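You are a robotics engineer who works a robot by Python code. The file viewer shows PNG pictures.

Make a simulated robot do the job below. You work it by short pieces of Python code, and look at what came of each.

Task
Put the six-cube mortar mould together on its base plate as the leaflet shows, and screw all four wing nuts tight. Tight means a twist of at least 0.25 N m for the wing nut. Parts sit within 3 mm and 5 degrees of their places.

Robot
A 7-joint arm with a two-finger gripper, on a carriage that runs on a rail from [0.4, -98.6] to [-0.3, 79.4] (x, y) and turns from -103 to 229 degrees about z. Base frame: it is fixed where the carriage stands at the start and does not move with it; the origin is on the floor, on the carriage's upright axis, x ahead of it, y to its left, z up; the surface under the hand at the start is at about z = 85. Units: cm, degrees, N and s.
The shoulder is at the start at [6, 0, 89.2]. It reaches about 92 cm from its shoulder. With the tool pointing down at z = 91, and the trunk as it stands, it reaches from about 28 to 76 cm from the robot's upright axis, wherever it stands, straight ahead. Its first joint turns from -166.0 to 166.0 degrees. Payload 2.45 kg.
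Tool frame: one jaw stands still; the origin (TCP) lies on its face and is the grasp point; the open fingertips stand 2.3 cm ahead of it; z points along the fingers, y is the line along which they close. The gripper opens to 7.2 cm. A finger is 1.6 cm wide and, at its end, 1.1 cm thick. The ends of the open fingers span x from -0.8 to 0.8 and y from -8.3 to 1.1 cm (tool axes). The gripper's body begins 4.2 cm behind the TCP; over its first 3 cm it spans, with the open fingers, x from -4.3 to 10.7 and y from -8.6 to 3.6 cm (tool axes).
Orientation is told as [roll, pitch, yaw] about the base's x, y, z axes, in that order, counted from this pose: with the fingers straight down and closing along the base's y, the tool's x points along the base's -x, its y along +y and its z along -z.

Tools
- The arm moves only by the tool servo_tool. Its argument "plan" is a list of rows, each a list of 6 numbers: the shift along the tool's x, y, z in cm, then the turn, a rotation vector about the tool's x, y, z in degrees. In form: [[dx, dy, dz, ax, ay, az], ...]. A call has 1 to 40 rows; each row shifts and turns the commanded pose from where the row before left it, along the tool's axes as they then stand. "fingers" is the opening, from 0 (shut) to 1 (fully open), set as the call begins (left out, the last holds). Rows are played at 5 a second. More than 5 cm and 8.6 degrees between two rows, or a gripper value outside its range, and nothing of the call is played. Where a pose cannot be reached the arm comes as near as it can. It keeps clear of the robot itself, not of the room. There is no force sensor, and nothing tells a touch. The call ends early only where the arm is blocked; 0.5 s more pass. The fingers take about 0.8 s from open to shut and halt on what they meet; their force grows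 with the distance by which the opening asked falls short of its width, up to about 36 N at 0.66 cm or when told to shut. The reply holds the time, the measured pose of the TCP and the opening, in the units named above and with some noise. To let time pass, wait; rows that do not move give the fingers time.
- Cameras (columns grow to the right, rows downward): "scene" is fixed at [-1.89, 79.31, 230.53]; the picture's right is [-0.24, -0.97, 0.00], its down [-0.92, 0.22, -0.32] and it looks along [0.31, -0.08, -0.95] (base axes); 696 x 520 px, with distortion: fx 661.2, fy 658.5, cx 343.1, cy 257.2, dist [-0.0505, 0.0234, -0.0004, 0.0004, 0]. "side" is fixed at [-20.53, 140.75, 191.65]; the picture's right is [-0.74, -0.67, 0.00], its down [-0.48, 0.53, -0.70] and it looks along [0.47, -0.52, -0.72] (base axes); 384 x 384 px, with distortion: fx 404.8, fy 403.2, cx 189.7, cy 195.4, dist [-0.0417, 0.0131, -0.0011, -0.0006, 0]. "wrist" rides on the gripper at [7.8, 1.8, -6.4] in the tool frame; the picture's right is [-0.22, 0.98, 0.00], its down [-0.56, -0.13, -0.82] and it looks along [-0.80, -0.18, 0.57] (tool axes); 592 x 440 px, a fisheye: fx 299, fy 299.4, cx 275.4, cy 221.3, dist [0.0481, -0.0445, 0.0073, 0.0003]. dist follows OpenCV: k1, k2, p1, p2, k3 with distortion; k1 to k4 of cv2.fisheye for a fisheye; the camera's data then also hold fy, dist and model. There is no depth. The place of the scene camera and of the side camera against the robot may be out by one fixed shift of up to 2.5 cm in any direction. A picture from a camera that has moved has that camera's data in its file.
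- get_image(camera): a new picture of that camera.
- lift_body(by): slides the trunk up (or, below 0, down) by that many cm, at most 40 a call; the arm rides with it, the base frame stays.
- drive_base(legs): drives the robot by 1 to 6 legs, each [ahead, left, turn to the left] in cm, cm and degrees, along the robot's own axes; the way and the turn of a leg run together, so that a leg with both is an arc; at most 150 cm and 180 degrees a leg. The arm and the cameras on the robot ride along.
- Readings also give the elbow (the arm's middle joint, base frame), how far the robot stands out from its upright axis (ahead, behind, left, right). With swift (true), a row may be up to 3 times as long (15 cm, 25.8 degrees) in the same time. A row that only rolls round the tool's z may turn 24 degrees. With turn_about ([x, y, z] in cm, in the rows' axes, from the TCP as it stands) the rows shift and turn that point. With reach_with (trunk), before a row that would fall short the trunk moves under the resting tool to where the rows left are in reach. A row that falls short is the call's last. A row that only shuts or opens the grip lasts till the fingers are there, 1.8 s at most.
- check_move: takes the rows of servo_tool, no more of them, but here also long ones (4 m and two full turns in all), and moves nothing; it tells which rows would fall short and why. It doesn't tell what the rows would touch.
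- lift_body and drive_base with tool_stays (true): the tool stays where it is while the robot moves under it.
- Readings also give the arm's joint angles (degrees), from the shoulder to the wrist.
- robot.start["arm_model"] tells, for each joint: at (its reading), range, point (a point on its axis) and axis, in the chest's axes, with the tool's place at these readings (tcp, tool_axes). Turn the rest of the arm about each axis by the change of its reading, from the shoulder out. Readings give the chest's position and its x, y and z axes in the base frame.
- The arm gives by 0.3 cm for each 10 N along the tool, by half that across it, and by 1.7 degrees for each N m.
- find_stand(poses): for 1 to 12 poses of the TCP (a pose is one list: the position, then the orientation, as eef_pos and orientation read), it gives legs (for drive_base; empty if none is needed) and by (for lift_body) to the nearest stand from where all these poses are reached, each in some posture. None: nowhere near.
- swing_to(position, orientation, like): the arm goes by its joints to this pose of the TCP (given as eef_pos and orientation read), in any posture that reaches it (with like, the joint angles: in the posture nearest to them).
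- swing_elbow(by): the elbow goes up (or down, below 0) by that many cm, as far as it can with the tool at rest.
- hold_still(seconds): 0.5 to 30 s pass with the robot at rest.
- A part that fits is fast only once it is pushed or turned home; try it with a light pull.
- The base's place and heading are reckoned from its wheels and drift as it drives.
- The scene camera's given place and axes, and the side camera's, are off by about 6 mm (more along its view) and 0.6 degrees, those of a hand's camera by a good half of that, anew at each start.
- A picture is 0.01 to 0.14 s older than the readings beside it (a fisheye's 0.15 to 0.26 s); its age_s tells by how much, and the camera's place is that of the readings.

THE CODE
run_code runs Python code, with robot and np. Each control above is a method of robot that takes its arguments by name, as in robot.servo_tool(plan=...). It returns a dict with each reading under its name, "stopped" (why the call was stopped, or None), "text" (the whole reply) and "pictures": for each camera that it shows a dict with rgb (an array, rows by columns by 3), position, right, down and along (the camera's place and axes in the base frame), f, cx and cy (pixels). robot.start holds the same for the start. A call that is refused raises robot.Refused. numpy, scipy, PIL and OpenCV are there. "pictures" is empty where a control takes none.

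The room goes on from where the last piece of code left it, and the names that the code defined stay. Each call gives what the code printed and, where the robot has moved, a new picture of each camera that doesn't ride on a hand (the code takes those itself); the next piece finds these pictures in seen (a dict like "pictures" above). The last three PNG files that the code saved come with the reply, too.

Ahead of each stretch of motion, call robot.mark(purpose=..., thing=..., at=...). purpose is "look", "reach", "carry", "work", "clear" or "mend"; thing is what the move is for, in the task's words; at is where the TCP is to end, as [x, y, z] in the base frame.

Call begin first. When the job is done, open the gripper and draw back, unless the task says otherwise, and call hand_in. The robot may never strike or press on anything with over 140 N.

Request:
begin()

```text
The code runs in /workdir/runs/start0.
time: 0.0
eef_pos: [37.08, 16.96, 115.02]
orientation: [0.0, -0.1, 0.0]
finger_gap: 7.19
joint angles: [-5.4, -1.3, 22.4, 92.1, -34.1, 108.2, -6.8]
elbow: [8.24, 1.78, 129.86]
trunk travel left (down, up): [-37.5, 21.5]
robot x, y, heading: [0.04, 0.24, 0.2]
stands out: [42.1, 22.8, 100.4, 119.7]
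chest position: [0.06, -0.09, 89.21]
chest axes: [[1.0, 0.0, 0.0], [0.0, 1.0, 0.0], [0.0, 0.0, 1.0]]
at 0 s; pictures: scene, side
```

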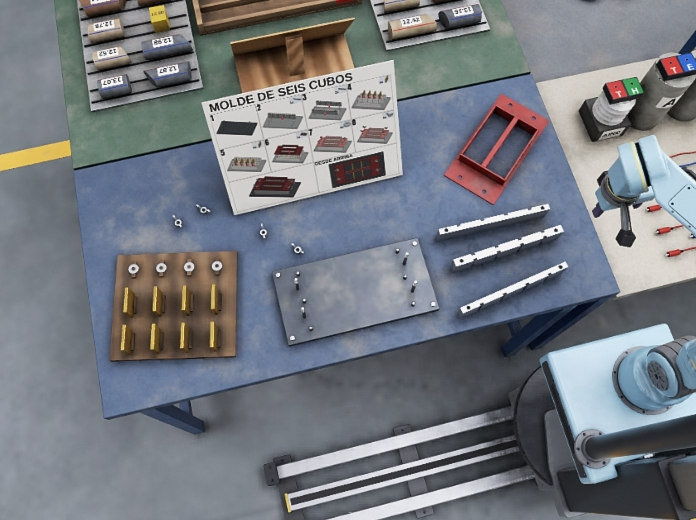

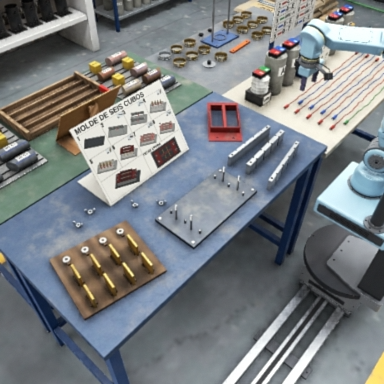

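```python
import cv2, json, os
from PIL import Image
print(robot.start.keys())
for k,v in robot.start.items():
    if k not in('pictures','text'): print(k,v)
for c,p in robot.start['pictures'].items():
    print(c,{k:v for k,v in p.items() if k!='rgb'})
def save(name,rgb,box=None,s=1):
    im=Image.fromarray(rgb)
    if box: im=im.crop(box)
    im=im.resize((int(im.width*s),int(im.height*s)),Image.LANCZOS)
    im.save(name)
sc=robot.start['pictures']['scene']['rgb']
save('a.png',sc,(190,50,420,225),5)
save('b.png',sc,(260,80,600,360),4)
w=robot.get_image(camera='wrist')
print({k:v for k,v in w['pictures']['wrist'].items() if k!='rgb'})
save('c.png',w['pictures']['wrist']['rgb'],None,2)
```

```text
dict_keys(['stopped', 'text', 'time', 'eef_pos', 'orientation', 'finger_gap', 'joint angles', 'elbow', 'trunk travel left (down, up)', 'robot x, y, heading', 'stands out', 'chest position', 'chest axes', 'pictures', 'arm_model'])
stopped None
time 0.0
eef_pos [37.08, 16.96, 115.02]
orientation [0.0, -0.1, 0.0]
finger_gap 7.19
joint angles [-5.4, -1.3, 22.4, 92.1, -34.1, 108.2, -6.8]
elbow [8.24, 1.78, 129.86]
trunk travel left (down, up) [-37.5, 21.5]
robot x, y, heading [0.04, 0.24, 0.2]
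stands out [42.1, 22.8, 100.4, 119.7]
chest position [0.06, -0.09, 89.21]
chest axes [[1.0, 0.0, 0.0], [0.0, 1.0, 0.0], [0.0, 0.0, 1.0]]
arm_model {'at': [-5.42, -1.32, 22.41, 92.12, -34.1, 108.19, -6.81], 'range': [[-164.0, 164.0], [-84.0, 118.0], [-147.0, 147.0], [2.0, 147.0], [-164.0, 164.0], [-164.0, 164.0], [-172.0, 172.0]], 'point': [[6.0, 0.0, -16.84], [6.0, 0.0, 0.0], [5.72, -0.03, 12.17], [8.46, 1.7, 40.66], [17.67, 6.6, 44.32], [37.16, 16.88, 43.98], [37.16, 16.89, 36.98]], 'axis': [[0.0, 0.0, -1.0], [-0.0945, 0.9955, 0.0], [-0.0228, -0.0022, 0.9997], [-0.4668, 0.8843, -0.0088], [0.8843, 0.4667, -0.0157], [0.1028, 0.8602, -0.4995], [0.0001, 0.0008, -1.0]], 'slides': [False, False, False, False, False, False, False], 'tcp': [37.16, 16.9, 25.82], 'tool_axes': [[-1.0, 0.0002, -0.0001], [0.0002, 1.0, 0.0008], [0.0001, 0.0008, -1.0]]}
scene {'position': array([ -1.89,  79.31, 230.53]), 'right': array([-0.2371, -0.9715,  0.    ]), 'down': array([-0.9201,  0.2246, -0.3209]), 'along': array([ 0.3118, -0.0761, -0.9471]), 'f': 661.2, 'cx': 343.1, 'cy': 257.2, 'fy': 658.5, 'dist': array([-0.0505,  0.0234, -0.0004,  0.0004,  0.    ]), 'model': 'radial', 'age_s': 0.108}
wrist {'position': array([ 29.43,  18.68, 121.54]), 'right': array([2.170e-01, 9.762e-01, 1.000e-04]), 'down': array([ 0.5608, -0.1248,  0.8184]), 'along': array([ 0.799 , -0.1775, -0.5745]), 'f': 299.0, 'cx': 275.4, 'cy': 221.3, 'fy': 299.4, 'dist': array([ 0.0481, -0.0445,  0.0073,  0.0003]), 'model': 'fisheye', 'age_s': 0.227}
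side {'position': array([-20.53, 140.75, 191.65]), 'right': array([-0.7388, -0.6739,  0.    ]), 'down': array([-0.4821,  0.5286, -0.6987]), 'along': array([ 0.4708, -0.5162, -0.7154]), 'f': 404.8, 'cx': 189.7, 'cy': 195.4, 'fy': 403.2, 'dist': array([-0.0417,  0.0131, -0.0011, -0.0006,  0.    ]), 'model': 'radial', 'age_s': 0.107}
{'position': array([ 29.43,  18.68, 121.54]), 'right': array([2.170e-01, 9.762e-01, 1.000e-04]), 'down': array([ 0.5608, -0.1248,  0.8184]), 'along': array([ 0.799 , -0.1775, -0.5745]), 'f': 299.0, 'cx': 275.4, 'cy': 221.3, 'fy': 299.4, 'dist': array([ 0.0481, -0.0445,  0.0073,  0.0003]), 'model': 'fisheye', 'age_s': 0.227}
at 0 s; pictures: a.png, b.png, c.png
```

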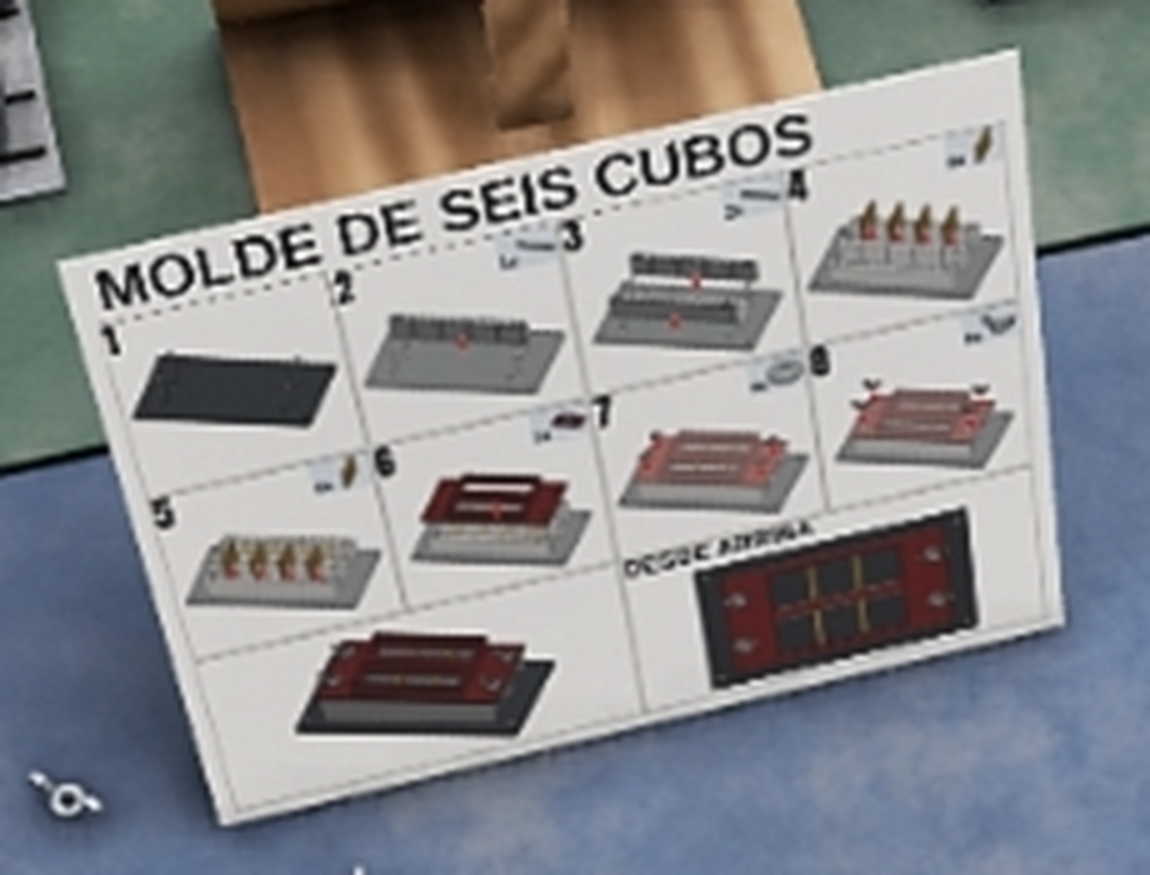

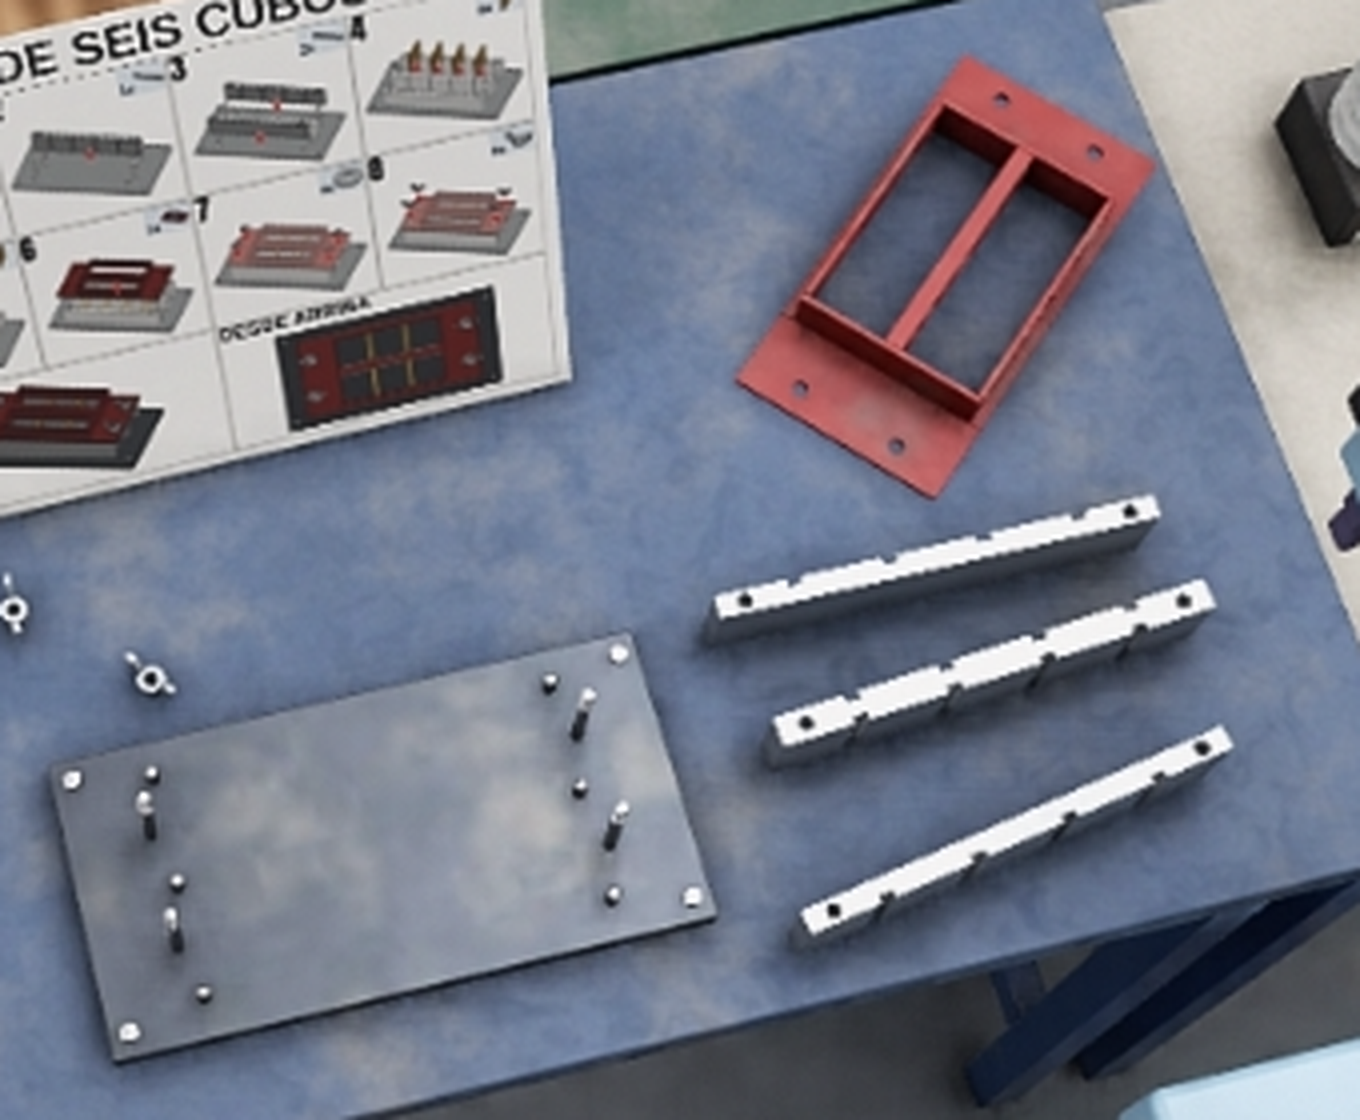

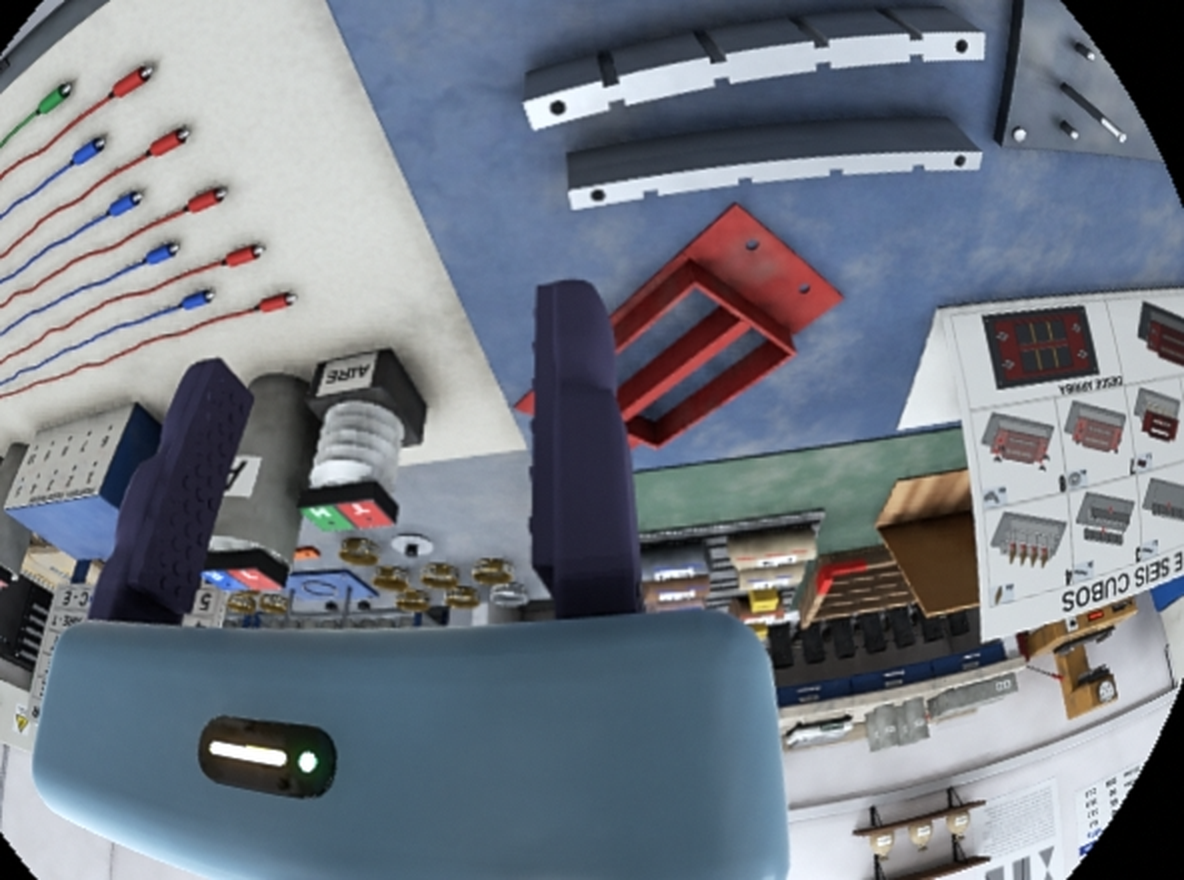

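```python
from scipy.spatial.transform import Rotation as Rot
def grab(cam,n=1):
    ps=[robot.get_image(camera=cam) for _ in range(n)]
    p=dict(ps[-1]['pictures'][cam])
    p['rgb']=np.mean([q['pictures'][cam]['rgb'].astype(float) for q in ps],0).round().astype(np.uint8)
    for k in('position','right','down','along'):
        p[k]=np.mean([q['pictures'][cam][k] for q in ps],0)
    p['reply']={k:v for k,v in ps[-1].items() if k not in('pictures',)}
    return p
S0=grab('scene',8); D0=grab('side',8); W0=grab('wrist',8)
print(W0['reply'])
save('a.png',S0['rgb'],(90,185,320,375),5)
save('b.png',D0['rgb'],(30,70,330,330),4)
save('c.png',W0['rgb'][::-1,::-1].copy(),(0,100,160,320),5)
```

```text
{'stopped': None, 'text': 'taken', 'taken': ''}
at 0 s; pictures: a.png, b.png, c.png
```

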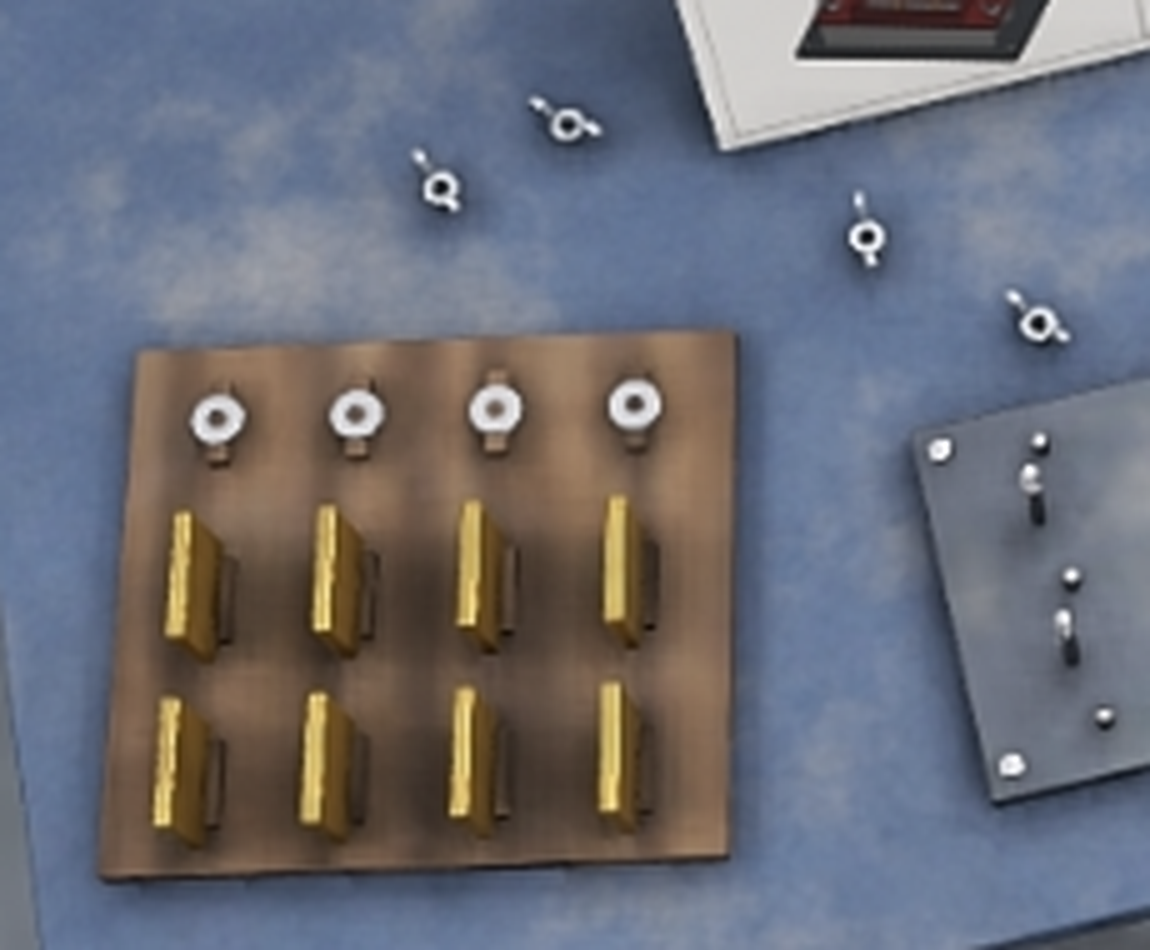

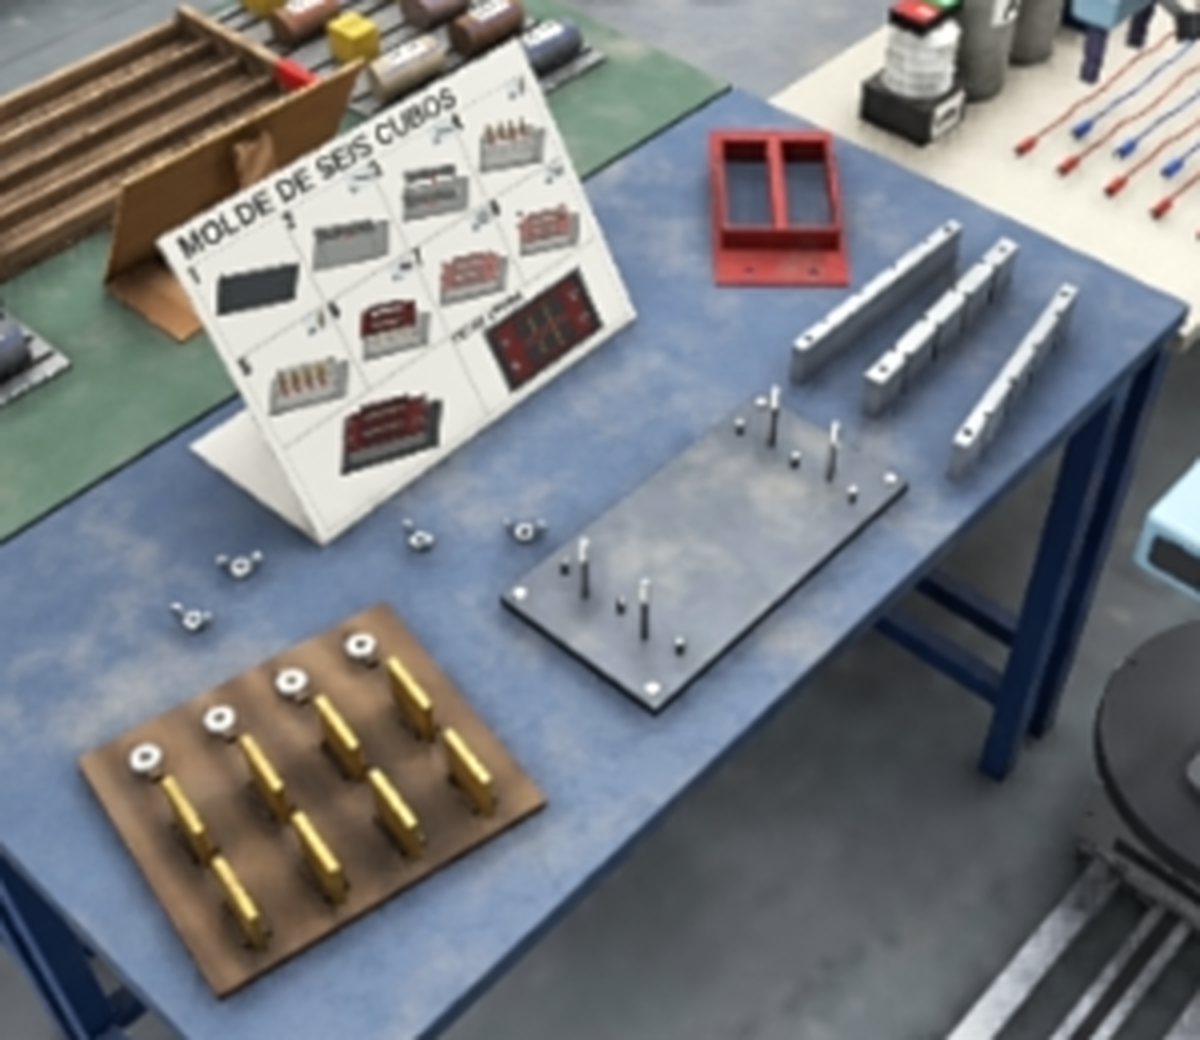

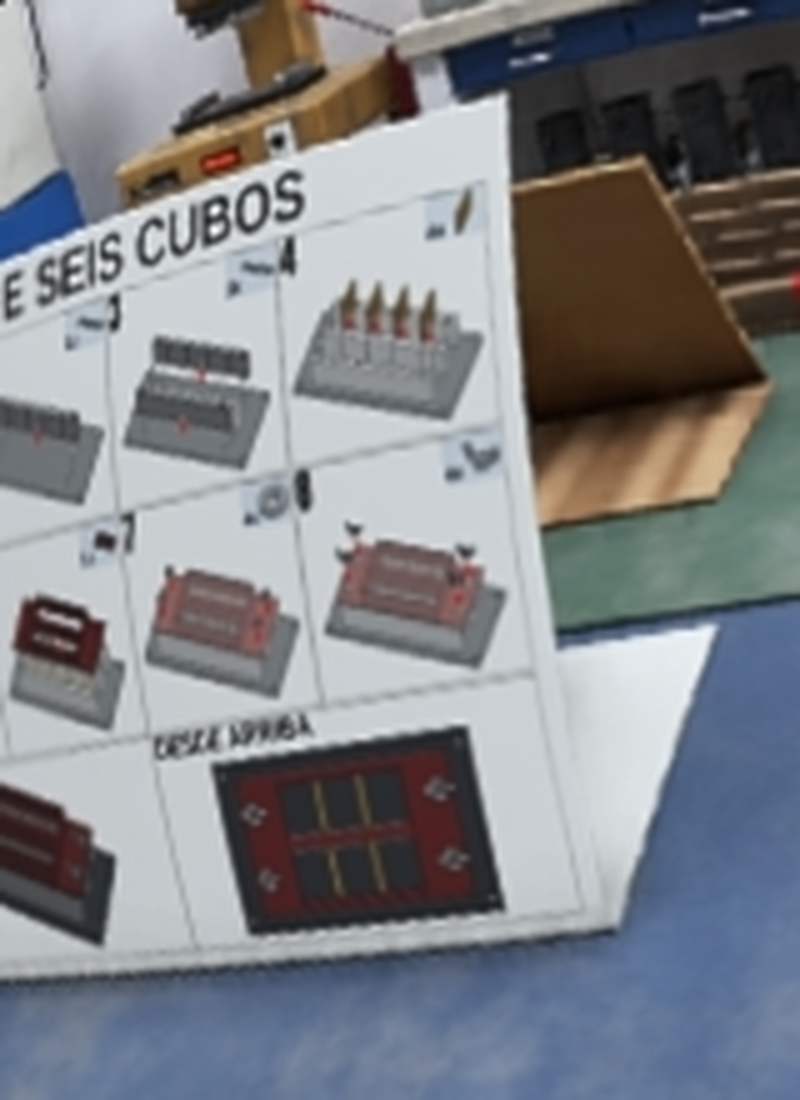

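```python
def camR(p):
    R=np.array([p['right'],p['down'],p['along']],float)
    u,s,vt=np.linalg.svd(R); return u@vt
def K(p): return np.array([[p['f'],0,p['cx']],[0,p['fy'],p['cy']],[0,0,1.]])
def proj(p,X):
    X=np.atleast_2d(np.array(X,float)); Xc=(X-p['position'])@camR(p).T
    if p['model']=='fisheye':
        r=np.hypot(Xc[:,0],Xc[:,1]); th=np.arctan2(r,Xc[:,2]); k=p['dist']
        td=th*(1+k[0]*th**2+k[1]*th**4+k[2]*th**6+k[3]*th**8); s=td/np.maximum(r,1e-9)
        return np.stack([p['f']*Xc[:,0]*s+p['cx'],p['fy']*Xc[:,1]*s+p['cy']],1)
    uv,_=cv2.projectPoints(Xc,np.zeros(3),np.zeros(3),K(p),np.array(p['dist'],float))
    return uv[:,0]
def ray(p,uv):
    uv=np.atleast_2d(np.array(uv,float))
    if p['model']=='fisheye':
        x=(uv[:,0]-p['cx'])/p['f']; y=(uv[:,1]-p['cy'])/p['fy']; td=np.hypot(x,y); th=td.copy(); k=p['dist']
        for _ in range(20):
            f=th*(1+k[0]*th**2+k[1]*th**4+k[2]*th**6+k[3]*th**8)-td
            th-=f/(1+3*k[0]*th**2+5*k[1]*th**4+7*k[2]*th**6+9*k[3]*th**8)
        s=np.sin(th)/np.maximum(td,1e-9); d=np.stack([x*s,y*s,np.cos(th)],1)
    else:
        n=cv2.undistortPoints(uv[:,None],K(p),np.array(p['dist'],float))[:,0]
        d=np.c_[n,np.ones(len(n))]; d/=np.linalg.norm(d,axis=1)[:,None]
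    return d@camR(p)
def onz(p,uv,z):
    d=ray(p,uv); t=(z-p['position'][2])/d[:,2]; return p['position']+d*t[:,None]
def tri(obs):
    A=np.zeros((3,3)); b=np.zeros(3)
    for p,uv in obs:
        d=ray(p,uv)[0]; M=np.eye(3)-np.outer(d,d); A+=M; b+=M@p['position']
    X=np.linalg.solve(A,b)
    return X,[np.round(proj(p,X)[0]-uv,1) for p,uv in obs]
np.set_printoptions(precision=2,suppress=True,linewidth=150)
def zp(uv,box,s): return (np.array(uv,float)+0.5)/s-0.5+np.array(box[:2])
sb=lambda u,v: zp((u,v),(260,80),4); sa=lambda u,v: zp((u,v),(90,185),5); db=lambda u,v: zp((u,v),(30,70),4); wb=lambda u,v: zp((u,v),(0,0),2)
F={'boltFL':[(S0,sb(71,779)),(D0,db(519,593))],'boltNL':[(S0,sb(129,1031)),(D0,db(652,688))],'boltNR':[(S0,sb(692,897)),(D0,db(890,478))],'boltFR':[(S0,sb(618,653)),(D0,db(761,402)),(W0,wb(1019,134))],
'midL':[(S0,sb(806,722)),(D0,db(882,369)),(W0,wb(961,46))],'midR':[(S0,sb(1184,600)),(D0,db(1002,247)),(W0,wb(558,107))],
'farL':[(S0,sb(745,600)),(D0,db(809,342)),(W0,wb(960,160))],'farR':[(S0,sb(1130,511)),(D0,db(948,229)),(W0,wb(598,195))],
'nearL':[(S0,sb(833,910)),(D0,db(967,432))],'nearR':[(S0,sb(1202,748)),(D0,db(1068,292))],
'fh1':[(S0,sb(800,387)),(D0,db(750,269)),(W0,wb(804,288))],'fh2':[(S0,sb(896,445)),(D0,db(814,270)),(W0,wb(752,244))],
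'studFL':[(S0,sb(144,800)),(D0,db(583,540))],'studNL':[(S0,sb(171,913)),(D0,db(645,581))],'studFR':[(S0,sb(589,694)),(D0,db(775,389)),(W0,wb(1122,138))],'studNR':[(S0,sb(621,807)),(D0,db(836,424))],
'w1':[(S0,sa(217,418)),(D0,db(146,758))],'w4':[(S0,sa(634,403)),(D0,db(360,645))],
'n1':[(S0,sa(440,188)),(D0,db(192,619))],'n4':[(S0,sa(1038,323)),(D0,db(524,531))]}
for k,o in F.items():
    print(k,*tri(o[:2]), '| all', *(tri(o) if len(o)>2 else ''))
```

```text
boltFL [43.71 83.54 93.18] [array([-2.7, -3.1]), array([2.6, 1. ])] | all
boltNL [29.35 83.43 93.1 ] [array([-2.7, -3.5]), array([2.9, 1.1])] | all
boltNR [29.46 52.49 93.02] [array([-2.9, -3.8]), array([2.8, 0.9])] | all
boltFR [43.8  52.63 93.22] [array([-2.9, -3.5]), array([2.6, 0.9])] | all [47.13 49.16 87.03] [array([  5. , -10.6]), array([0.6, 4.5]), array([ 7.3, -4.4])]
midL [36.67 44.43 96.12] [array([-3. , -3.7]), array([2.7, 0.9])] | all [39.56 40.68 90.25] [array([  4.9, -10.8]), array([0.7, 4.4]), array([ 8.4, -6.1])]
midR [38.39 22.47 96.76] [array([-3.2, -3.9]), array([2.7, 0.8])] | all [40.93 17.86 91.95] [array([  5.8, -10.7]), array([1.8, 2.8]), array([ 13.8, -10.8])]
farL [44.27 45.46 95.63] [array([-2.6, -3.3]), array([2.4, 0.8])] | all [47.41 41.9  90.17] [array([  4.9, -10.3]), array([0.5, 3.8]), array([ 8. , -6.5])]
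farR [44.06 23.55 96.69] [array([-3. , -3.6]), array([2.5, 0.8])] | all [46.77 18.96 91.88] [array([  6.1, -10.2]), array([1.8, 2.8]), array([13.3, -8.7])]
nearL [26.35 46.06 96.02] [array([-3. , -3.9]), array([2.9, 0.9])] | all
nearR [29.93 24.41 96.91] [array([-2.8, -3.5]), array([2.5, 0.7])] | all
fh1 [57.12 38.03 93.12] [array([-2.9, -3.5]), array([2.5, 0.9])] | all [61.13 33.35 86.65] [array([  6.4, -10.4]), array([1.4, 4.2]), array([ 9.4, -3.4])]
fh2 [52.39 33.74 93.02] [array([-3. , -3.7]), array([2.6, 0.9])] | all [56.02 28.95 86.8 ] [array([  6.3, -10.4]), array([1.6, 4. ]), array([10.3, -4.3])]
studFL [39.72 79.94 99.46] [array([-3.1, -3.6]), array([2.9, 1.1])] | all
studNL [33.41 79.84 99.41] [array([-2.7, -3.4]), array([2.7, 1. ])] | all
studFR [39.97 55.92 99.26] [array([-3. , -3.7]), array([2.8, 1. ])] | all [43.02 52.86 93.62] [array([  4.5, -10.9]), array([0.5, 4.7]), array([ 7. , -4.7])]
studNR [33.5  55.92 99.26] [array([-2.7, -3.5]), array([2.6, 0.9])] | all
w1 [ 52.04 113.84  94.06] [array([-2.3, -2.2]), array([2.3, 0.8])] | all
w4 [48.66 96.04 93.79] [array([-2.7, -2.8]), array([2.6, 1. ])] | all
n1 [ 61.15 102.92  92.91] [array([-2.9, -2.8]), array([2.7, 1. ])] | all
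n4 [48.6  78.09 92.69] [array([-2.8, -3.2]), array([2.7, 1. ])] | all
at 0 s; pictures: none, as the robot has not moved
```

```python
R0=np.diag([-1.,1,-1])
def Rof(rpy): return Rot.from_euler('xyz',rpy,degrees=True).as_matrix()@R0
def rpyof(R): return Rot.from_matrix(R@R0.T).as_euler('xyz',degrees=True)
st=robot.start
T=np.array(st['eef_pos']); R=Rof(st['orientation'])
def fingerpts(gap):
    return np.array([[x,y,z] for z in(2.3,0) for y in(0,1.1,-gap,-gap-1.1) for x in(-.8,.8)])
def show(name,p,box,s,pts=None,lines=None,lab=None,flip=False,gain=1):
    im=np.array(Image.fromarray(p['rgb']).crop(box).resize(((box[2]-box[0])*s,(box[3]-box[1])*s),Image.BICUBIC))
    if gain!=1: im=(255*(im/255.)**(1/gain)).astype(np.uint8)
    f=lambda uv:tuple(np.round(((np.array(uv)-box[:2]+0.5)*s-0.5)*16).astype(int).tolist())
    if lines is not None:
        for L in lines:
            L=np.array(L,float); Q=np.concatenate([np.linspace(a,b,12) for a,b in zip(L[:-1],L[1:])]); uv=proj(p,Q)
            for a,b in zip(uv[:-1],uv[1:]):
                if np.abs(np.r_[a,b]).max()<3000: cv2.line(im,f(a),f(b),(0,255,0),1,cv2.LINE_AA,4)
    if pts is not None:
        for i,uv in enumerate(proj(p,pts)):
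            if np.abs(uv).max()<3000:
                cv2.circle(im,f(uv),32,(255,0,255),-1,cv2.LINE_AA,4)
                if lab: cv2.putText(im,str(lab[i]),(f(uv)[0]//16+4,f(uv)[1]//16-4),0,0.5,(255,255,0),1)
    Image.fromarray(im).save(name)
P=T+fingerpts(7.19)@R.T
show('a.png',S0,(570,150,660,260),10,P,gain=1.5)
show('b.png',D0,(280,30,350,110),10,P,gain=1.5)
show('c.png',W0,(20,120,360,330),4,P,gain=1.8)
```

```text
at 0 s; pictures: a.png, b.png, c.png
```

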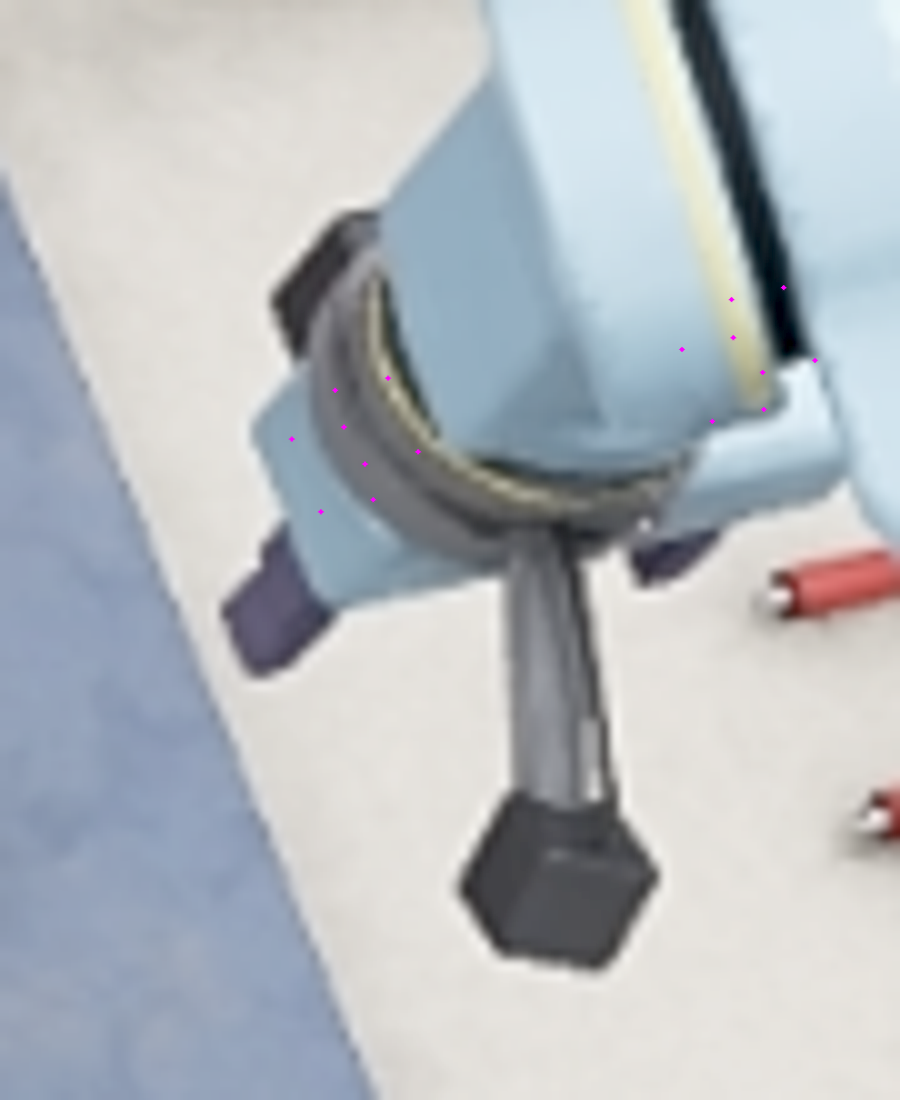

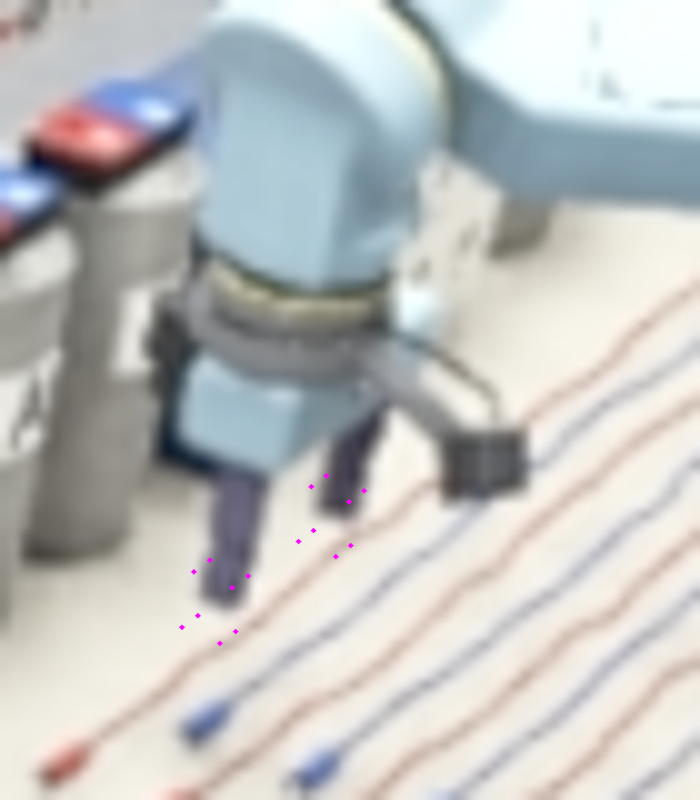

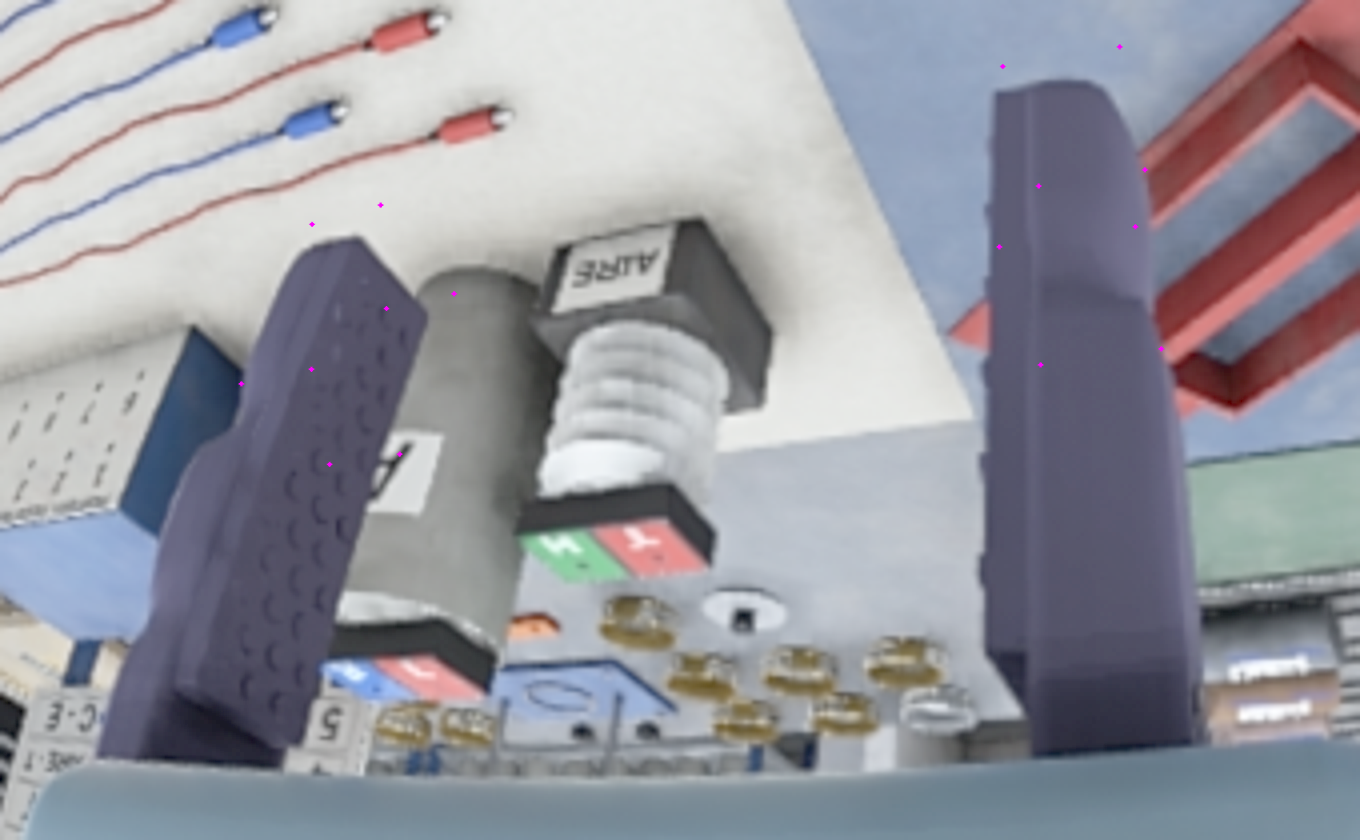

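```python
from scipy.optimize import least_squares
def adj(p,dx,dr):
    q=dict(p); Rm=Rot.from_rotvec(np.radians(dr)).as_matrix(); C=camR(p)@Rm.T
    q['position']=p['position']+dx; q['right'],q['down'],q['along']=C; return q
known=[(T+R@np.array([0,0.5,2.2]),'S',zp((255,638),(570,150),10)),(T+R@np.array([0,0.5,2.2]),'D',zp((220,595),(280,30),10)),(T+R@np.array([0,-7.7,2.2]),'D',zp((338,505),(280,30),10)),
 (T+R@np.array([8.3,1.9,-6.8]),'S',zp((560,880),(570,150),10)),(T+R@np.array([8.3,1.9,-6.8]),'D',zp((483,465),(280,30),10))]
F['fc1']=[(S0,sb(738,378)),(D0,db(716,283)),(W0,wb(843,297))]
F['fc2']=[(S0,sb(935,497)),(D0,db(849,284)),(W0,wb(736,203))]
F['fh3']=[(S0,sb(1002,99))];F['fh4']=[(S0,sb(1094,152))]
F.pop('fh3');F.pop('fh4')
names=list(F); cid={id(S0):'S',id(D0):'D',id(W0):'W'}
X0=np.array([tri(F[k])[0] for k in names])
def unpack(x):
    c={'S':adj(S0,x[0:3]+x[18:21],x[3:6]),'D':adj(D0,x[6:9]+x[18:21],x[9:12]),'W':adj(W0,x[12:15],x[15:18])}
    return c,dict(zip(names,x[21:].reshape(-1,3)))
def res(x):
    c,X=unpack(x); r=[x[0:3]/0.7,x[3:6]/0.6,x[6:9]/0.7,x[9:12]/0.6,x[12:15]/0.25,x[15:18]/0.35,x[18:21]/1.4]
    for k in names:
        for p,uv in F[k]: r.append((proj(c[cid[id(p)]],X[k])[0]-uv)/0.5)
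    for i,(Q,cn,uv) in enumerate(known): r.append((proj(c[cn],Q)[0]-uv)/(1.0 if i<3 else 3))
    for g in(['boltFL','boltNL','boltNR','boltFR'],['midL','midR','farL','farR','nearL','nearR'],['studFL','studNL','studFR','studNR'],['fh1','fh2','fc1','fc2'],['w1','w4'],['n1','n4']):
        z=np.array([X[k][2] for k in g]); r.append((z-z.mean())/0.05)
    return np.concatenate(r)
s=least_squares(res,np.r_[np.zeros(21),X0.ravel()]); c,X=unpack(s.x)
print(s.x[:21].reshape(-1,3),s.cost)
for k in names: print(k,X[k],[np.round(proj(c[cid[id(p)]],X[k])[0]-uv,1) for p,uv in F[k]])
print([proj(c[cn],Q)[0]-uv for Q,cn,uv in known])
Sc,Dc=c['S'],c['D']
```

```text
[[ 0.44 -0.13  0.19]
 [-0.74 -0.59  0.01]
 [-0.19  0.   -0.2 ]
 [ 0.3   0.51  0.03]
 [-0.02  0.04 -0.07]
 [ 0.02 -0.14 -0.04]
 [ 1.01 -0.51 -0.07]] 11.56173593409871
boltFL [48.12 80.81 86.68] [array([0., 0.]), array([-0., -0.])]
boltNL [32.96 80.7  86.68] [array([ 0., -0.]), array([-0. ,  0.1])]
boltNR [33.06 48.21 86.68] [array([-0.1, -0. ]), array([ 0.1, -0.1])]
boltFR [48.24 48.27 86.68] [array([-0. ,  0.1]), array([ 0. , -0.1]), array([-0. ,  0.1])]
midL [40.63 39.77 89.94] [array([-0.2,  0.1]), array([ 0.1, -0.1]), array([-0.1,  0.1])]
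midR [42.72 16.15 89.94] [array([-0. , -0.1]), array([0.2, 0.1]), array([0., 0.])]
farL [48.58 41.01 89.93] [array([-0.3,  0.2]), array([-0.2, -1. ]), array([-0. , -0.2])]
farR [48.82 17.29 89.94] [array([ 0.1, -0.3]), array([-0.1, -0.2]), array([ 0.1, -0.2])]
nearL [29.75 41.53 89.94] [array([-0.1, -0. ]), array([ 0.2, -0.1])]
nearR [33.85 18.2  89.95] [array([0.3, 0. ]), array([-0.4,  0.4])]
fh1 [62.89 32.32 85.4 ] [array([0.2, 0. ]), array([-0.2,  0.6]), array([-0. ,  0.1])]
fh2 [57.79 27.8  85.4 ] [array([0.2, 0. ]), array([-0. ,  0.6]), array([0. , 0.1])]
studFL [43.8  77.1  93.43] [array([-0.1, -0.2]), array([0.2, 0.3])]
studNL [37.18 77.02 93.43] [array([ 0.2, -0. ]), array([-0.2,  0.2])]
studFR [44.05 51.91 93.42] [array([-0.1, -0.1]), array([ 0.2, -0.2]), array([ 0.1, -0. ])]
studNR [37.25 51.96 93.42] [array([0.1, 0.1]), array([-0.2, -0.1])]
w1 [ 57.07 112.67  87.25] [array([0.2, 0.1]), array([-0.3, -0.1])]
w4 [53.35 93.94 87.25] [array([-0.,  0.]), array([-0. , -0.1])]
n1 [ 66.64 101.16  86.07] [array([-0.2, -0.2]), array([0.3, 0.1])]
n4 [53.32 75.06 86.07] [array([-0., -0.]), array([0., 0.])]
fc1 [64.35 35.96 85.4 ] [array([-0.2,  0.1]), array([ 0. , -0.4]), array([-0.1, -0. ])]
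fc2 [53.93 26.62 85.39] [array([-0. ,  0.1]), array([ 0.3, -0.3]), array([0.1, 0.1])]
[array([0.39, 0.08]), array([ 0.07, -0.02]), array([-0.18,  0.43]), array([-2.3 , -0.77]), array([-1.76,  0.31])]
at 0 s; pictures: none, as the robot has not moved
```

```python
ps=[robot.get_image(camera='wrist')['pictures']['wrist'] for _ in range(12)]
print(np.array([np.r_[p['position'],p['right']*100,p['along']*100] for p in ps]))
print('frame holes',onz(Sc,[sb(800,387),sb(896,445),sb(1002,99),sb(1094,152)],85.4))
print('nuts',onz(Sc,[sa(440,188),sa(567,124),sa(866,237),sa(1038,323)],86.1))
print('washers',onz(Sc,[sa(217,418),sa(356,413),sa(495,408),sa(634,403)],87.25))
print('pins',onz(Sc,[sb(152,774),sb(177,881),sb(204,993),sb(549,682),sb(579,788),sb(612,895)],87.4))
for a,b in[(sa(617,497),db(393,660)),(sa(614,622),db(428,710)),(sa(611,685),db(449,732)),(sa(609,810),db(488,782)),(sa(183,513),db(168,778)),(sa(163,825),db(256,915))]:
    print(tri([(Sc,a),(Dc,b)]))
print('leaflet',[tri([(Sc,a),(Dc,b)])[0] for a,b in[(zp((60,262),(190,50),5),db(157,243)),(zp((1018,48),(190,50),5),db(520,40)),(zp((222,826),(190,50),5),db(324,544)),(zp((1063,623),(190,50),5),db(636,316))]])
print(robot.find_stand(poses=[[41.7,28,90,0,0,-90],[48.7,29,90,0,0,-90],[34.5,64.5,91,0,0,-90],[49,116,90,0,0,0],[37,116,90,0,0,0]])['text'])
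print(robot.find_stand(poses=[[67,23,88,0,0,-90],[40.5,64.5,94,0,0,-90],[57,113,89,0,0,0],[66.6,101,88,0,0,0]])['text'])
```

```text
[[ 29.43  18.68 121.54  21.7   97.62   0.01  79.9  -17.75 -57.45]
 [ 29.43  18.68 121.54  21.7   97.62   0.01  79.9  -17.75 -57.45]
 [ 29.43  18.68 121.54  21.7   97.62   0.01  79.9  -17.75 -57.45]
 [ 29.43  18.68 121.54  21.7   97.62   0.01  79.9  -17.75 -57.45]
 [ 29.43  18.68 121.54  21.7   97.62   0.01  79.9  -17.75 -57.45]
 [ 29.43  18.68 121.54  21.7   97.62   0.01  79.9  -17.75 -57.45]
 [ 29.43  18.68 121.54  21.7   97.62   0.01  79.9  -17.75 -57.45]
 [ 29.43  18.68 121.54  21.7   97.62   0.01  79.9  -17.75 -57.45]
 [ 29.43  18.68 121.54  21.7   97.62   0.01  79.9  -17.75 -57.45]
 [ 29.43  18.68 121.54  21.7   97.62   0.01  79.9  -17.75 -57.45]
 [ 29.43  18.68 121.54  21.7   97.62   0.01  79.9  -17.75 -57.45]
 [ 29.43  18.68 121.54  21.7   97.62   0.01  79.9  -17.75 -57.45]]
frame holes [[62.91 32.38 85.4 ]
 [57.81 27.84 85.4 ]
 [79.61 13.62 85.4 ]
 [74.55  9.14 85.4 ]]
nuts [[ 66.58 101.12  86.1 ]
 [ 68.44  94.71  86.1 ]
 [ 59.41  82.    86.1 ]
 [ 53.3   75.06  86.1 ]]
washers [[ 57.11 112.7   87.25]
 [ 55.86 106.44  87.25]
 [ 54.61 100.18  87.25]
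 [ 53.36  93.94  87.25]]
pins [[47.1  76.25 87.4 ]
 [40.57 76.25 87.4 ]
 [33.92 76.21 87.4 ]
 [47.22 52.78 87.4 ]
 [40.6  52.81 87.4 ]
 [34.05 52.7  87.4 ]]
(array([47.63, 94.97, 91.19]), [array([0.3, 0.4]), array([-0.3, -0.1])])
(array([42.22, 96.18, 90.73]), [array([0.1, 0.1]), array([-0.1, -0. ])])
(array([39.28, 96.72, 91.2 ]), [array([0.2, 0.3]), array([-0.2, -0.1])])
(array([33.92, 97.8 , 91.05]), [array([0.2, 0.2]), array([-0.2, -0.1])])
(array([ 51.31, 113.73,  91.44]), [array([0.2, 0.2]), array([-0.2, -0.1])])
(array([ 37.59, 116.43,  91.4 ]), [array([0.3, 0.3]), array([-0.3, -0.1])])
leaflet [array([ 81.  ,  88.12, 110.97]), array([ 81.61,  46.16, 111.34]), array([65.58, 87.82, 85.56]), array([66.61, 45.94, 85.56])]
legs: [[-0.28, 67.91, 0.0]]
by: 10.0
legs: None
by: None
at 0 s; pictures: scene, side
```

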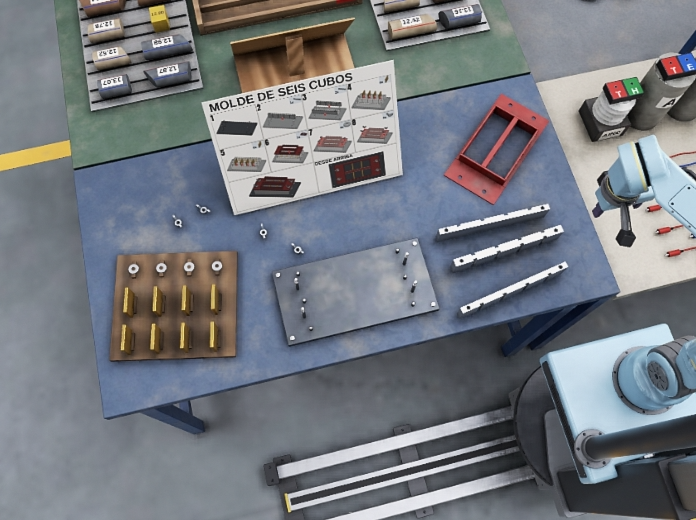

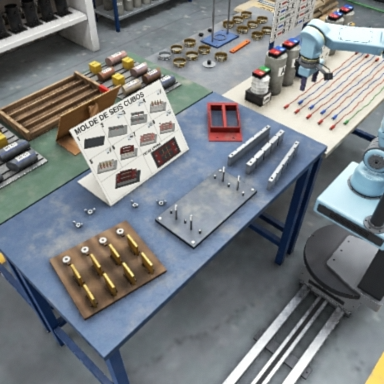

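```python
import pickle
LOG=[]
def rd(r):
    print('t',r.get('time'),'pos',r.get('eef_pos'),'rpy',r.get('orientation'),'gap',r.get('finger_gap'),'q',r.get('joint angles'),'stop',r.get('stopped'))
    LOG.append({k:v for k,v in r.items() if k!='pictures'})
robot.mark(purpose='reach',thing='middle wall of the mould',at=[41.7,28,90])
r=robot.drive_base(legs=[[-0.28,68,0]])
print(r['text']); rd(r); last=r
V={}
V['d1']=grab('wrist',4)
save('a.png',V['d1']['rgb'][::-1,::-1].copy(),None,2.5)
```

```text
time: 4.0
eef_pos: [36.94, 85.43, 115.05]
orientation: [0.0, 0.0, 0.2]
finger_gap: 7.19
joint angles: [-5.4, -1.3, 22.4, 92.1, -34.1, 108.2, -6.8]
elbow: [8.47, 69.97, 129.97]
trunk travel left (down, up): [-37.5, 21.5]
robot x, y, heading: [-0.13, 68.38, 0.4]
stands out: [42.1, 22.8, 32.1, 187.9]
chest position: [-0.19, 68.26, 89.2]
chest axes: [[1.0, 0.0046, -0.0002], [-0.0046, 1.0, 0.0], [0.0002, 0.0, 1.0]]
t 4.0 pos [36.94, 85.43, 115.05] rpy [0.0, 0.0, 0.2] gap 7.19 q [-5.4, -1.3, 22.4, 92.1, -34.1, 108.2, -6.8] stop None
at 4 s; pictures: scene, side, a.png
```

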